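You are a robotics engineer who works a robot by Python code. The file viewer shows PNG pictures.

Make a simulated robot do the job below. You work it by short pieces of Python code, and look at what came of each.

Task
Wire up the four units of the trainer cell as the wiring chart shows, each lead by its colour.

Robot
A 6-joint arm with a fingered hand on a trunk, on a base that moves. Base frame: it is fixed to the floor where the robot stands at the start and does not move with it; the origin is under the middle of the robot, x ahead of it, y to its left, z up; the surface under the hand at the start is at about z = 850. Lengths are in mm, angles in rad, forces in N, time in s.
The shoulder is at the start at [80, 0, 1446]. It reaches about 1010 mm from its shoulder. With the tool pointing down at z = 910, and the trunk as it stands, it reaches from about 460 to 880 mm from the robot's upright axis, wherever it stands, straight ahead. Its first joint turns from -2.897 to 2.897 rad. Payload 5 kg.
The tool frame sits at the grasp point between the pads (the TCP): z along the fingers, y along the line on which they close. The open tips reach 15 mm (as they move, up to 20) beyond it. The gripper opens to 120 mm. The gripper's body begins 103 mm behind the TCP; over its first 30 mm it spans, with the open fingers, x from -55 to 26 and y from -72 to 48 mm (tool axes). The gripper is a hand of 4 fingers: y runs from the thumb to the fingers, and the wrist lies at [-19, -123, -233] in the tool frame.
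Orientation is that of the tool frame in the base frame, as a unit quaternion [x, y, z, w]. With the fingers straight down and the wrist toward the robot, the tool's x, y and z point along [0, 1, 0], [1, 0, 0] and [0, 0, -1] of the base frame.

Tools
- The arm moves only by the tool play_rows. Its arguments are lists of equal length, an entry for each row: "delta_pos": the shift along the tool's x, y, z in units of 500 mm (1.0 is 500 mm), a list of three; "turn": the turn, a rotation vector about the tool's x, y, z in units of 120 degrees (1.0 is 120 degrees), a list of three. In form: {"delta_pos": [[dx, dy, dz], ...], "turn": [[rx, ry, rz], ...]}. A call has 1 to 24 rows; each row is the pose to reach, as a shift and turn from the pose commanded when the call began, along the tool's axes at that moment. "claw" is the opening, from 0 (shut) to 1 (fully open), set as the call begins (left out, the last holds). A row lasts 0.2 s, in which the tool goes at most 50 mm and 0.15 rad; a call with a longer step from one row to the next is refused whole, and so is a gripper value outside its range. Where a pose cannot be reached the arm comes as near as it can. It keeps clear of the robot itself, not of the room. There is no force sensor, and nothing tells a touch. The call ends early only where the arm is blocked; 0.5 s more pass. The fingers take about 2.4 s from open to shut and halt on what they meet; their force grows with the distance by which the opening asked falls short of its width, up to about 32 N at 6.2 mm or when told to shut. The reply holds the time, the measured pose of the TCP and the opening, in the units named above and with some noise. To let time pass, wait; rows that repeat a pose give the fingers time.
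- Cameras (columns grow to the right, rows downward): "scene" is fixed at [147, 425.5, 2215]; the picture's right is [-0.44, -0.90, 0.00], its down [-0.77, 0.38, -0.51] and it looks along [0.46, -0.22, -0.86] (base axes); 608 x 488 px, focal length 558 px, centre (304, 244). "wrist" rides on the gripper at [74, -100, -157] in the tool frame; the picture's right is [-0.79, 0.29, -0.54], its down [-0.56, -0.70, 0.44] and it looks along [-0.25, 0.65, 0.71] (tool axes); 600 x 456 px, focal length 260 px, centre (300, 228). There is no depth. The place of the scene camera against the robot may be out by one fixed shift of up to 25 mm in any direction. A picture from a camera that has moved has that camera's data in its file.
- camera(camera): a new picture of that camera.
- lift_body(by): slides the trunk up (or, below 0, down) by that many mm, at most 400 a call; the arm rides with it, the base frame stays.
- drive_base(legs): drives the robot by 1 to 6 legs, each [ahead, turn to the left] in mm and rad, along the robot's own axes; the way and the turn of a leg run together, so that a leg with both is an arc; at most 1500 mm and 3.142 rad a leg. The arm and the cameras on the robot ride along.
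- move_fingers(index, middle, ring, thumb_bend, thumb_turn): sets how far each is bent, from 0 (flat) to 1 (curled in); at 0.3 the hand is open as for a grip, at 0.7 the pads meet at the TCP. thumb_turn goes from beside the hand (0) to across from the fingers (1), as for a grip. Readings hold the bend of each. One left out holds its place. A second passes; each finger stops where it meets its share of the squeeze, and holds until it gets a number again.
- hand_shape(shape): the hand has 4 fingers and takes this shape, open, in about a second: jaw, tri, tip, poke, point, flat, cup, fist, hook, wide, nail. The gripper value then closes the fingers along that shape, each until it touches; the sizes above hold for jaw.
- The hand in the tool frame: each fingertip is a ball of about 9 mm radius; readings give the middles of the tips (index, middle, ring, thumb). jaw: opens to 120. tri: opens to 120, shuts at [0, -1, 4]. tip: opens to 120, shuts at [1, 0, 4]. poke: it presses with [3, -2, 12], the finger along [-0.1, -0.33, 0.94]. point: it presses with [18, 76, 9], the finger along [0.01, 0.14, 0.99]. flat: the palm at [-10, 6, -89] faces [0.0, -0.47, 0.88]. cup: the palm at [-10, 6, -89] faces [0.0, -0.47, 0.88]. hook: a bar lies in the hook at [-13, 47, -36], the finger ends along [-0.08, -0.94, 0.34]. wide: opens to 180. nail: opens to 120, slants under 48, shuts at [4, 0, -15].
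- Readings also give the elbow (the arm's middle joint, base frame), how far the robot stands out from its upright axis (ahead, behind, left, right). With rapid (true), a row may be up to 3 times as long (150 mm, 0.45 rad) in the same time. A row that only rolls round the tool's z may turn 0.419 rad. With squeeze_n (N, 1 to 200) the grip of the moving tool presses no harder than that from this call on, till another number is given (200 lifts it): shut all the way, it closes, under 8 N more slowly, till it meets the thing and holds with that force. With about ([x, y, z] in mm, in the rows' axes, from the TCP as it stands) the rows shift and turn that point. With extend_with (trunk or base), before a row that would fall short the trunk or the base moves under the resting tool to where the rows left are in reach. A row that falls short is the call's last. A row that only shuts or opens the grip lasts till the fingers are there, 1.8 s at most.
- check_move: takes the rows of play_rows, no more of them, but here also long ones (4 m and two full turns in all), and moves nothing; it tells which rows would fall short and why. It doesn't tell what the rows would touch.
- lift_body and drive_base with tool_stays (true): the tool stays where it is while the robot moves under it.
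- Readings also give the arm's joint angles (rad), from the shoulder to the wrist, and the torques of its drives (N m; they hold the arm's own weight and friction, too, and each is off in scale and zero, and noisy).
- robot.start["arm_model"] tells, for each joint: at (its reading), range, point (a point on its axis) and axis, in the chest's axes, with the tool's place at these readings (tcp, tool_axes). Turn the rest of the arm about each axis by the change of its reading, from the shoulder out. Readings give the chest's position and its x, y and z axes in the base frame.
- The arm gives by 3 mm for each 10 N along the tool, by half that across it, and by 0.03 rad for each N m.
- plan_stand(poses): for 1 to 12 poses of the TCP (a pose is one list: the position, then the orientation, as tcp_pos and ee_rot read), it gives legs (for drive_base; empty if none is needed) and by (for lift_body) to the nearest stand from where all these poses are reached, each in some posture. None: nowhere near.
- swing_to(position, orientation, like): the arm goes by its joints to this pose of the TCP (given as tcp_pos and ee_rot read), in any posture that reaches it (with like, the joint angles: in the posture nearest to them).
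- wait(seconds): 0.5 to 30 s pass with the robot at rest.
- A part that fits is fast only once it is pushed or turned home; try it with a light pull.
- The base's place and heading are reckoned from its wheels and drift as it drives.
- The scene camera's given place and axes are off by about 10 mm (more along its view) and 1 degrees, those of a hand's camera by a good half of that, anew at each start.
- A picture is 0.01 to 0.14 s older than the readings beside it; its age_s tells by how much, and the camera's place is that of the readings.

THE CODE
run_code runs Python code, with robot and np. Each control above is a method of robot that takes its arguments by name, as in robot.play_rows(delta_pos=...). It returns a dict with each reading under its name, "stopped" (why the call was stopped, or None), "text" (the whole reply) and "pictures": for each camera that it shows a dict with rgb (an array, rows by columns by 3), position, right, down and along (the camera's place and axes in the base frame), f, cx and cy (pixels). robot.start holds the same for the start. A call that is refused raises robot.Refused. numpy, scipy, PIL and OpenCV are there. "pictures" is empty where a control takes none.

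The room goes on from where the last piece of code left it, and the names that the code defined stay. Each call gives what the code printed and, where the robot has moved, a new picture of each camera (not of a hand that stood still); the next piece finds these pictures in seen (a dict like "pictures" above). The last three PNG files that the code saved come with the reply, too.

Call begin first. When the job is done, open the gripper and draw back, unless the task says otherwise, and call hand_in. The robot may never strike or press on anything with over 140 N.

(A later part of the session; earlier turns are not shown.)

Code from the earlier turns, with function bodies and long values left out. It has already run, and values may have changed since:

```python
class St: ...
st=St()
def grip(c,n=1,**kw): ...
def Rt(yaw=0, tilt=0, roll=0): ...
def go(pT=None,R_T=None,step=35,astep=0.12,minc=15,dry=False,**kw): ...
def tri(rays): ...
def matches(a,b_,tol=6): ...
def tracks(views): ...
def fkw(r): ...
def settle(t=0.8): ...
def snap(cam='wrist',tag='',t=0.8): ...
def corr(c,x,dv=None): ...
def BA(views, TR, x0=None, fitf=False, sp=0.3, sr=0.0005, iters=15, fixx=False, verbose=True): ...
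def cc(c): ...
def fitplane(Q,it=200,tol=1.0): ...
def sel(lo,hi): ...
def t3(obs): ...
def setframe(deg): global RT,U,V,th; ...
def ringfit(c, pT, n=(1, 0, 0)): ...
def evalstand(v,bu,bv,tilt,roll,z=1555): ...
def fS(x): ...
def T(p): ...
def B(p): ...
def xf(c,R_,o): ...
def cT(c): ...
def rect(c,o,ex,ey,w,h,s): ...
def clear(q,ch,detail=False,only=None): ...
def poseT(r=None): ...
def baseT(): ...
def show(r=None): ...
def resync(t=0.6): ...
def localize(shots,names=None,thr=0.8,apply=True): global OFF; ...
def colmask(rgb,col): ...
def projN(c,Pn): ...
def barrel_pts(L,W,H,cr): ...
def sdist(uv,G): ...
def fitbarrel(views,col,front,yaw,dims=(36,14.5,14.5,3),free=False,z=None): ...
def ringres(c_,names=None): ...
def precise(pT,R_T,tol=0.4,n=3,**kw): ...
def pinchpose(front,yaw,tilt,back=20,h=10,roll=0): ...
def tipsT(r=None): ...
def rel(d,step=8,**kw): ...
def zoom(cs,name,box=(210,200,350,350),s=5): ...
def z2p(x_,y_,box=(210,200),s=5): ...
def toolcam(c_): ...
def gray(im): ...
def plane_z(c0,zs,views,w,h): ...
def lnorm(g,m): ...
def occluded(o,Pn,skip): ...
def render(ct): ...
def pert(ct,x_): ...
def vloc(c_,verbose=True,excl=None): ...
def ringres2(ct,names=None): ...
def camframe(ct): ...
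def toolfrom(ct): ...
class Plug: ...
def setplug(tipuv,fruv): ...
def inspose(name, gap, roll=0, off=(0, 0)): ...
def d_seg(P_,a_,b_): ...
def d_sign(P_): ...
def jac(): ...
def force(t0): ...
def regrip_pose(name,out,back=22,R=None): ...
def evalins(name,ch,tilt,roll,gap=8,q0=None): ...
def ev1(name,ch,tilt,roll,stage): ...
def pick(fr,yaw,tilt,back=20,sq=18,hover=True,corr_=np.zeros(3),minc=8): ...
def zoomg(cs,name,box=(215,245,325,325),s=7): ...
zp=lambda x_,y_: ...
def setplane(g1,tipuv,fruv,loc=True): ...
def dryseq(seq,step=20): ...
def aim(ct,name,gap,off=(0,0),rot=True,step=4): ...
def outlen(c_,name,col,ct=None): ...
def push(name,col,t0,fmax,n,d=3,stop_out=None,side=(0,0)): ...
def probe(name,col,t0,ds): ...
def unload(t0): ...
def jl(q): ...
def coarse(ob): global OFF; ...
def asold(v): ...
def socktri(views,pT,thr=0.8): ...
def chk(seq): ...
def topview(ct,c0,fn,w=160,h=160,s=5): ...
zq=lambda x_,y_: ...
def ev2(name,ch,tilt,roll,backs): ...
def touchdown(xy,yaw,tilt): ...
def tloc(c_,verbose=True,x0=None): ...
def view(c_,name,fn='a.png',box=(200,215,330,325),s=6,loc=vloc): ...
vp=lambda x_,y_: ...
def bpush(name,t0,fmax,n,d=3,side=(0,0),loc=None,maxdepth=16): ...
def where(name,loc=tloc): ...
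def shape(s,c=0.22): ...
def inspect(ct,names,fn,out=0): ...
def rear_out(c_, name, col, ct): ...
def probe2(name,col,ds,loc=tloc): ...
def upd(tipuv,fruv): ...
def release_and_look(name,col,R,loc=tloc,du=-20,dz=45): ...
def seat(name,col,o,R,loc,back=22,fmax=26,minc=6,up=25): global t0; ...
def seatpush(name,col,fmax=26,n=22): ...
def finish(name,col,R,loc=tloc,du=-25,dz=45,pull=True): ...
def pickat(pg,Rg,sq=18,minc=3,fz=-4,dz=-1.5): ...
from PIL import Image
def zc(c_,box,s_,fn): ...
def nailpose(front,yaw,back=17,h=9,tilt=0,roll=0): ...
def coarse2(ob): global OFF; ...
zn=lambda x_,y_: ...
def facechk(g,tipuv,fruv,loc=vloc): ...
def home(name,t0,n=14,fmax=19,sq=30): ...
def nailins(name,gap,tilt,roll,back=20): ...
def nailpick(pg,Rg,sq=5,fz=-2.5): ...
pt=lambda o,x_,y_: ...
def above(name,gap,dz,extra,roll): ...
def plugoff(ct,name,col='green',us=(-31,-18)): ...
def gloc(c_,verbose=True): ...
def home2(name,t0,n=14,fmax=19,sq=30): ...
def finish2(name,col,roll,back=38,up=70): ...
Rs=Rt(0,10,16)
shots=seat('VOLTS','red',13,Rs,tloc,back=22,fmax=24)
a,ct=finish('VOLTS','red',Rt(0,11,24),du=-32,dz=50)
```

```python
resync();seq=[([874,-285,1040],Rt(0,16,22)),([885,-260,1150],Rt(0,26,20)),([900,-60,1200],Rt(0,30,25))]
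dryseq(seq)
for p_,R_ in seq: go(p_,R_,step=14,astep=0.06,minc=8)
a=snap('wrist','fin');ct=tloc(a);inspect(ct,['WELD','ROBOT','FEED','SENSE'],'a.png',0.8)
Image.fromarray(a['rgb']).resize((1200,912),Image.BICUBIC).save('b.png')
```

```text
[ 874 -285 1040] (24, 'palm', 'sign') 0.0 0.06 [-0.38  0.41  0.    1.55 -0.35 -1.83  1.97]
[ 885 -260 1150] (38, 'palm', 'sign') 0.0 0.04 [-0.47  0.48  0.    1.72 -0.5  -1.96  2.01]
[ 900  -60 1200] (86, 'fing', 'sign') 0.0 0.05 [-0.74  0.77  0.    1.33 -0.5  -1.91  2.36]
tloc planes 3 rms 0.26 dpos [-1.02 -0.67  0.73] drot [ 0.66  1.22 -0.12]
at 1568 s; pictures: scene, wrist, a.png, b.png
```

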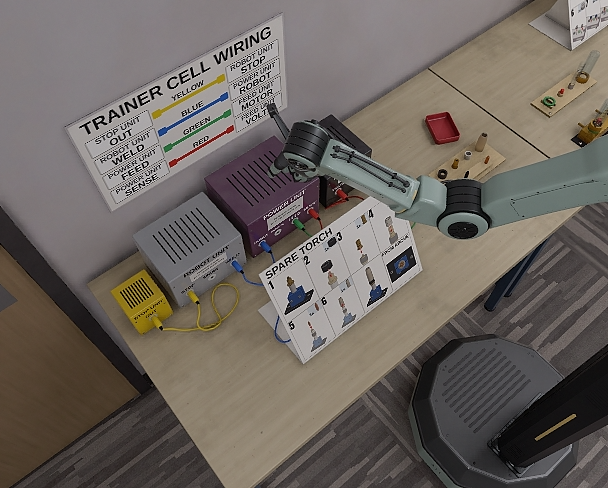

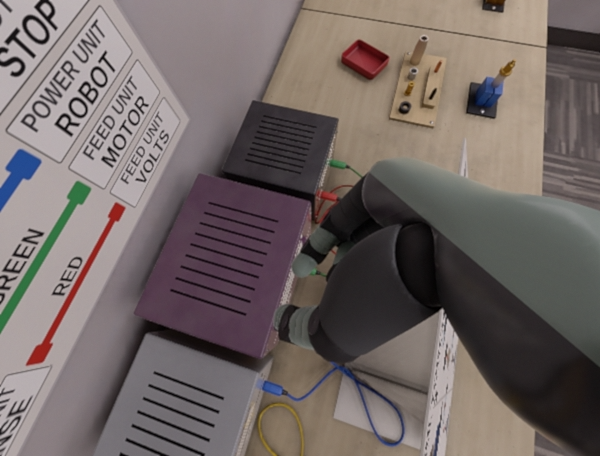

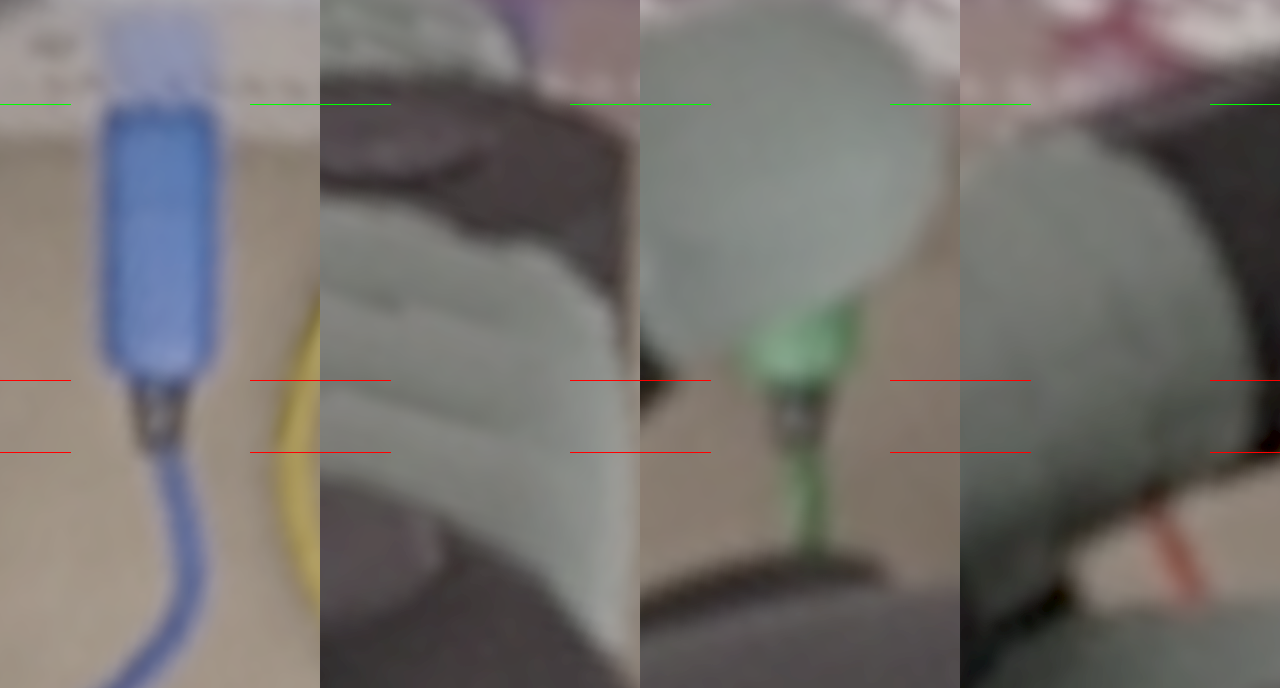

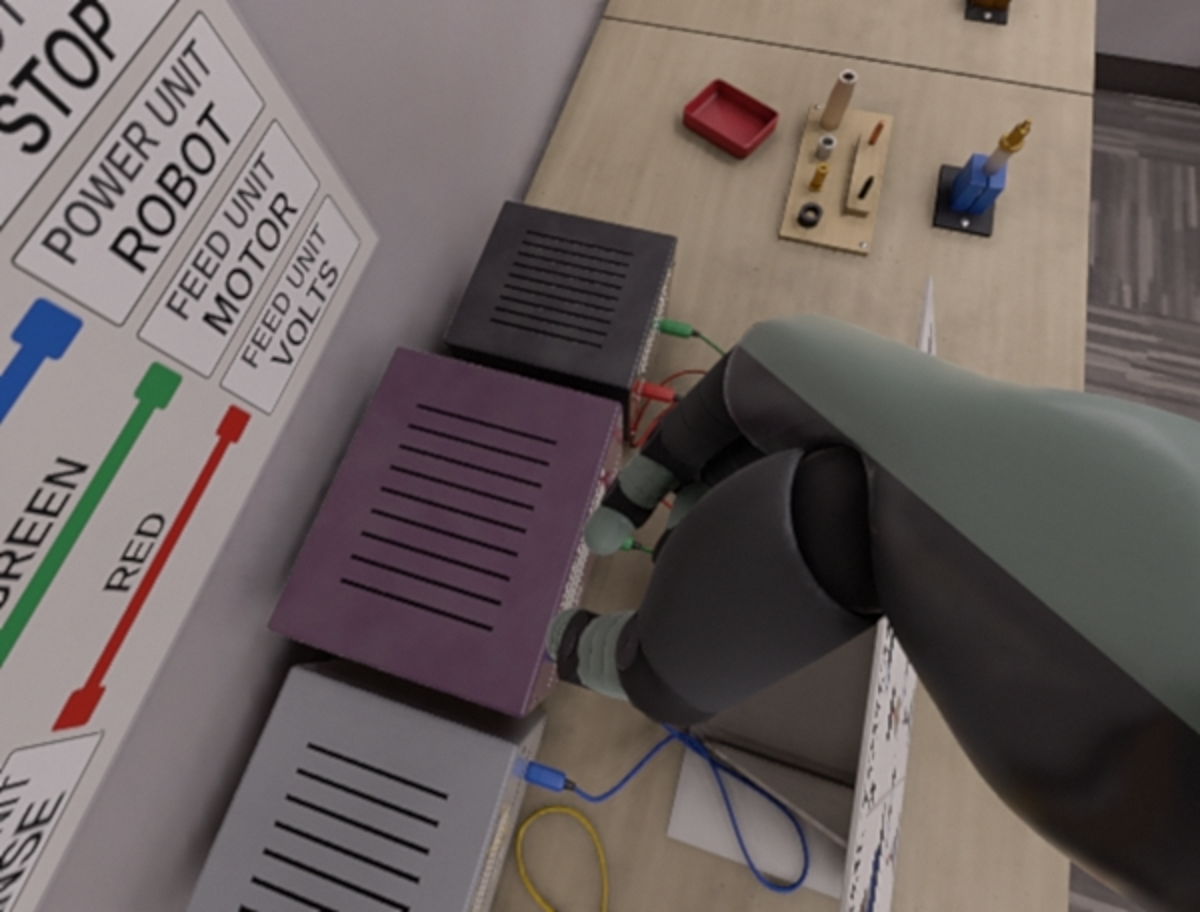

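```python
go([895,-190,1190],Rt(0,29,25),step=20,astep=0.06,minc=15);a=snap('wrist','fin');ct=tloc(a);inspect(ct,['ROBOT','FEED','SENSE'],'a.png',0.8)
go([900,-440,1200],Rt(30,28,0),step=25,astep=0.08,minc=20);go([860,-450,1200],Rt(90,0,-20),step=25,astep=0.1,minc=20)
st.r=robot.hand_shape(shape='jaw');grip(1.0,2,squeeze_n=200)
r=robot.drive_base(legs=[[-190,0]]);resync();print(r['stopped'],poseT()[0],baseT(),st.r['grip_width'])
go([600,-470,1230],Rt(90,0,-20),step=25,minc=20)
robot.wait(seconds=3);s=snap('scene','end',0)
S_=robot.start['pictures']['scene']['rgb']
Image.fromarray(np.hstack([S_,s['rgb']])).resize((1824,732),Image.BICUBIC).save('b.png');zc(s,(100,100,440,380),4,'c.png')
```

```text
tloc planes 2 rms 0.22 dpos [-1.32 -0.31  0.97] drot [-1.1   1.34 -0.11]
None [ 675.17 -448.88 1199.4 ] (array([  32.77, -444.88]), np.float64(-0.6561917085317046)) 114.5
at 1585 s; pictures: scene, wrist, a.png, b.png, c.png
```

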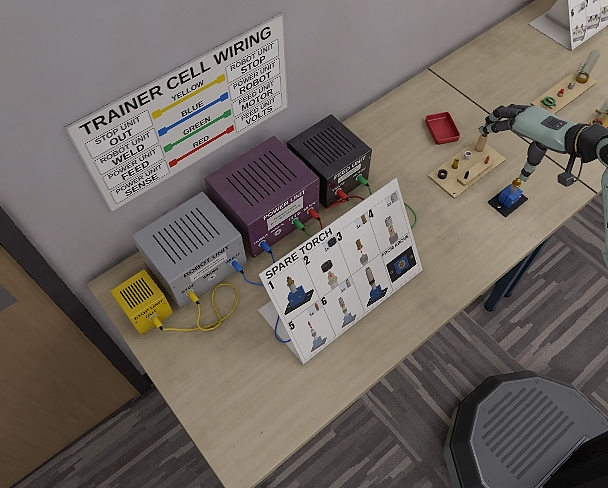

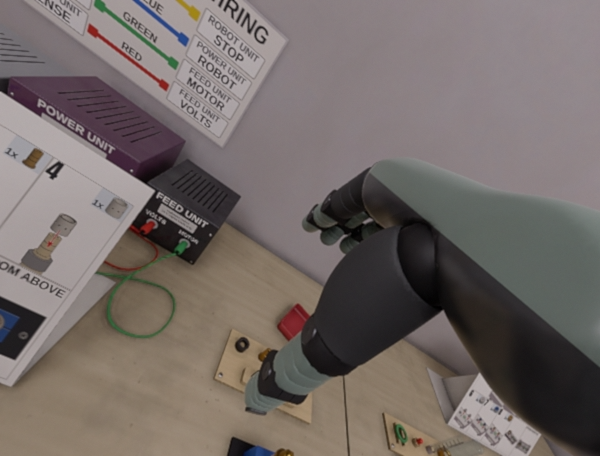

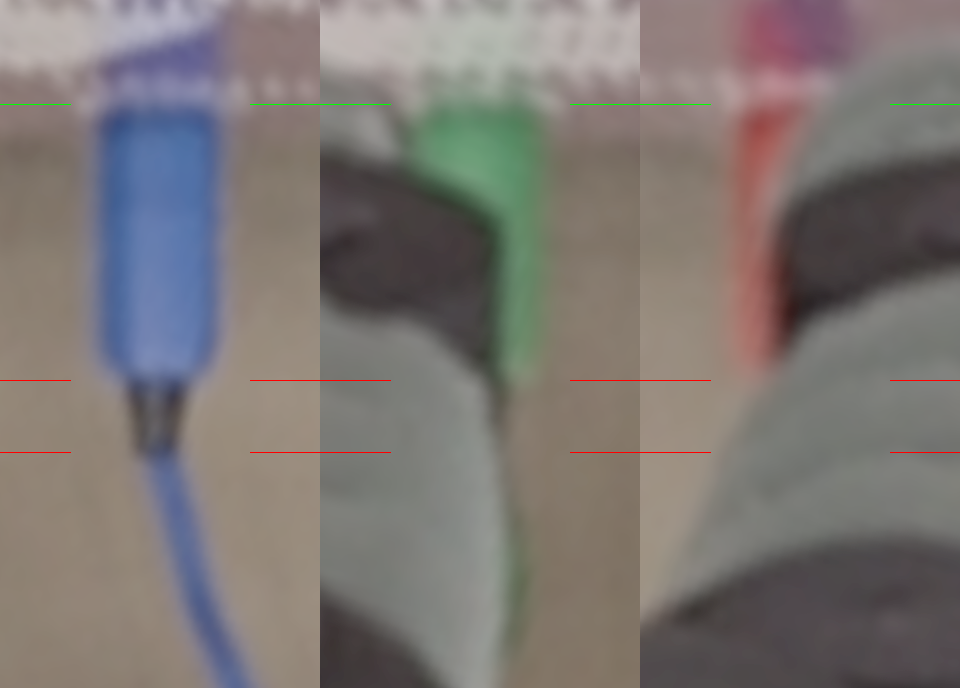

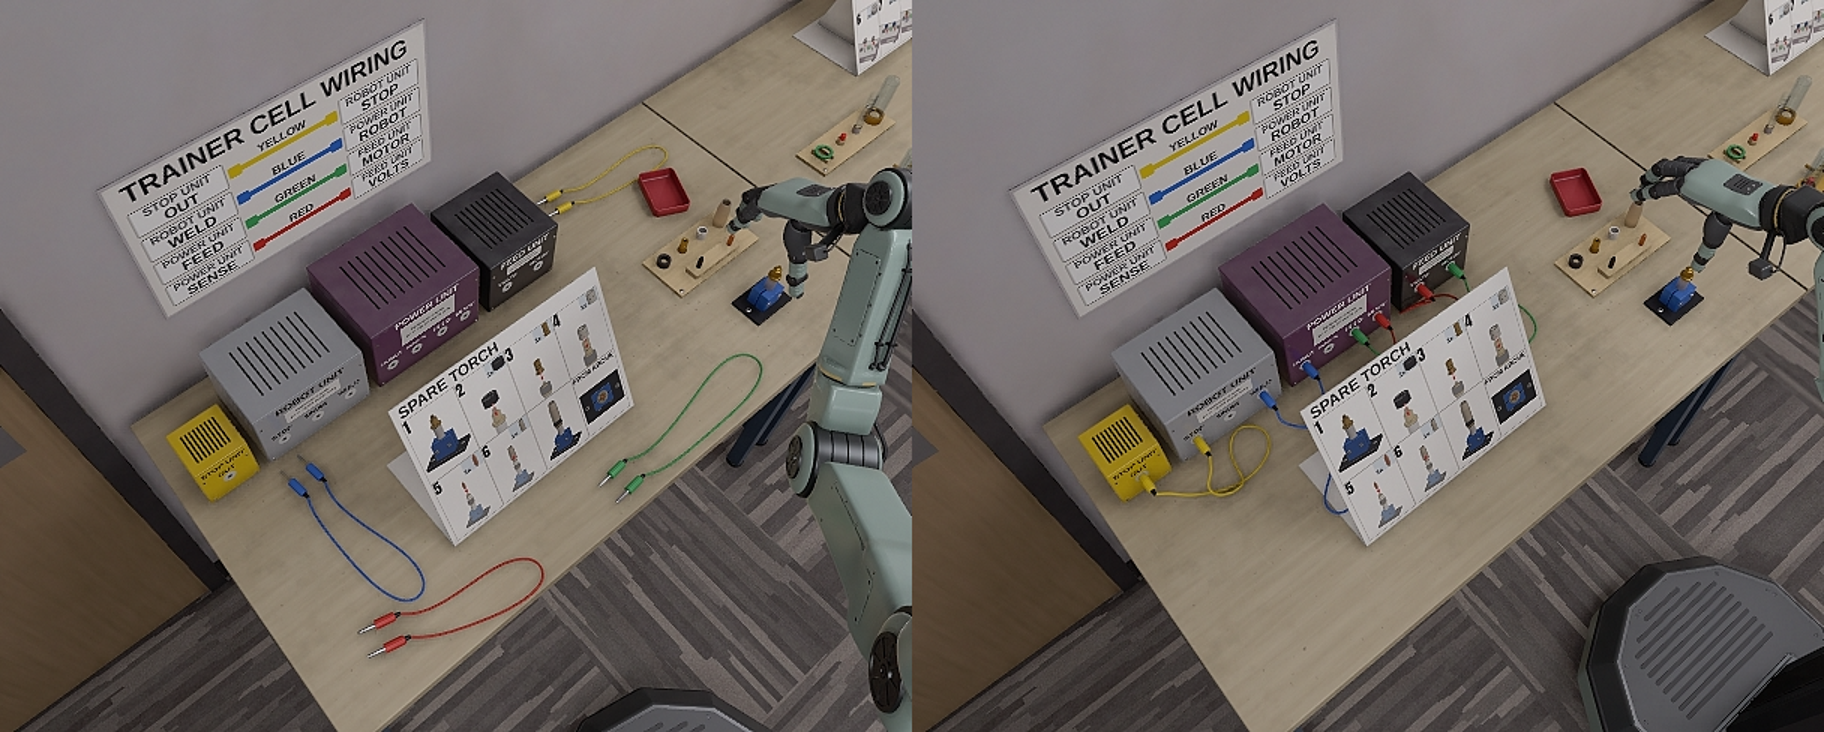

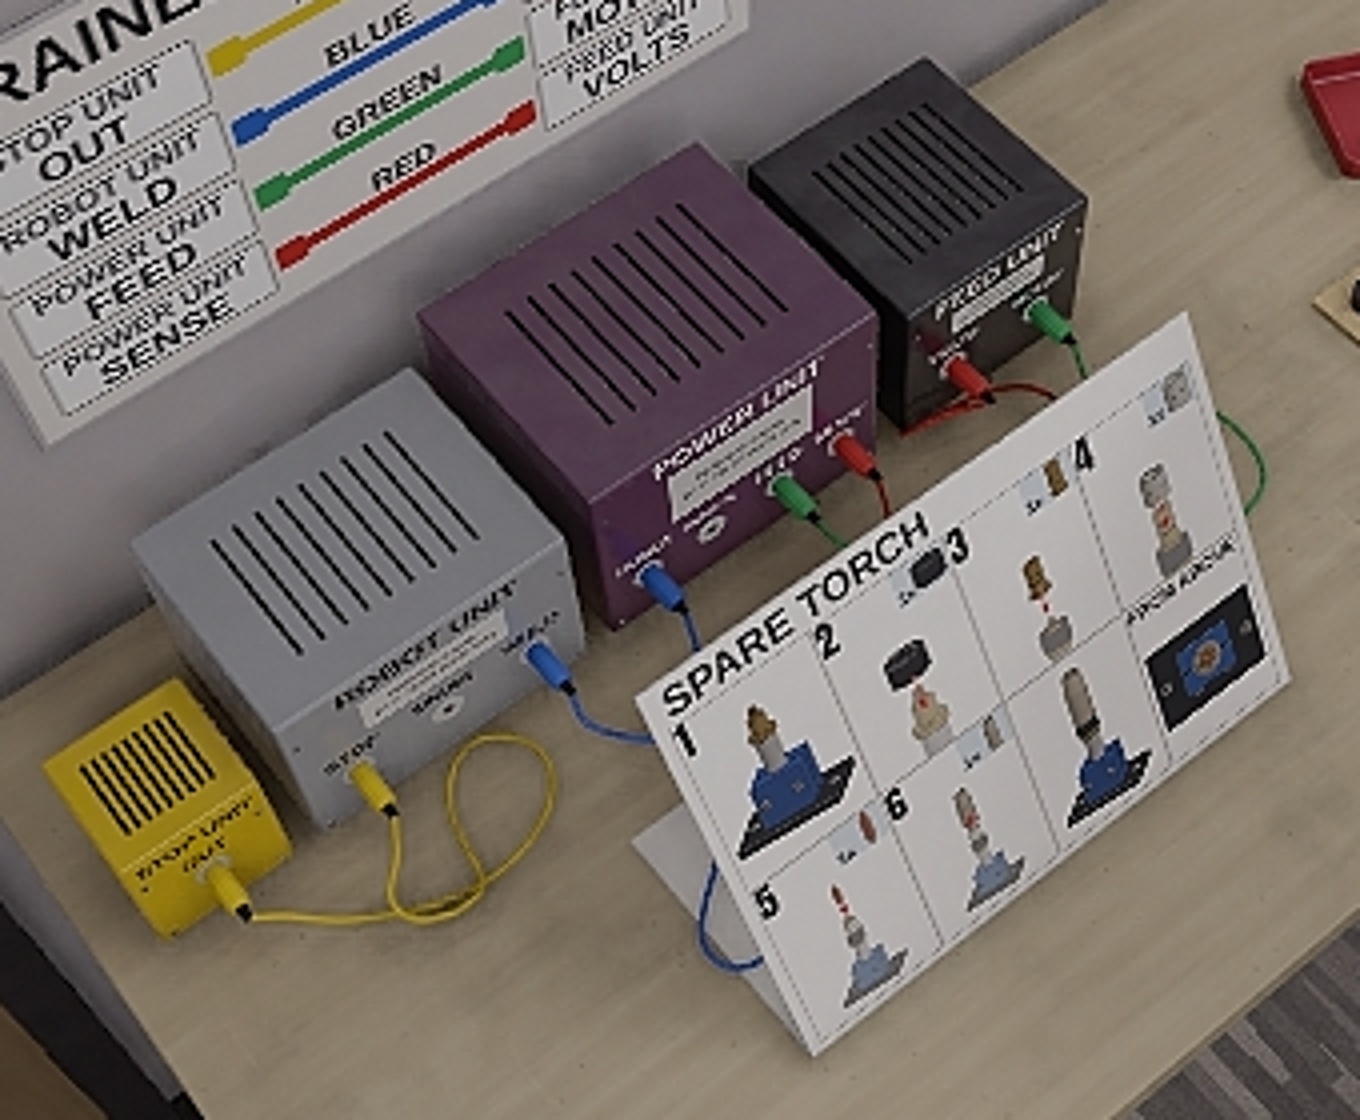

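Request:
hand_in()

```text
Handed in.
```

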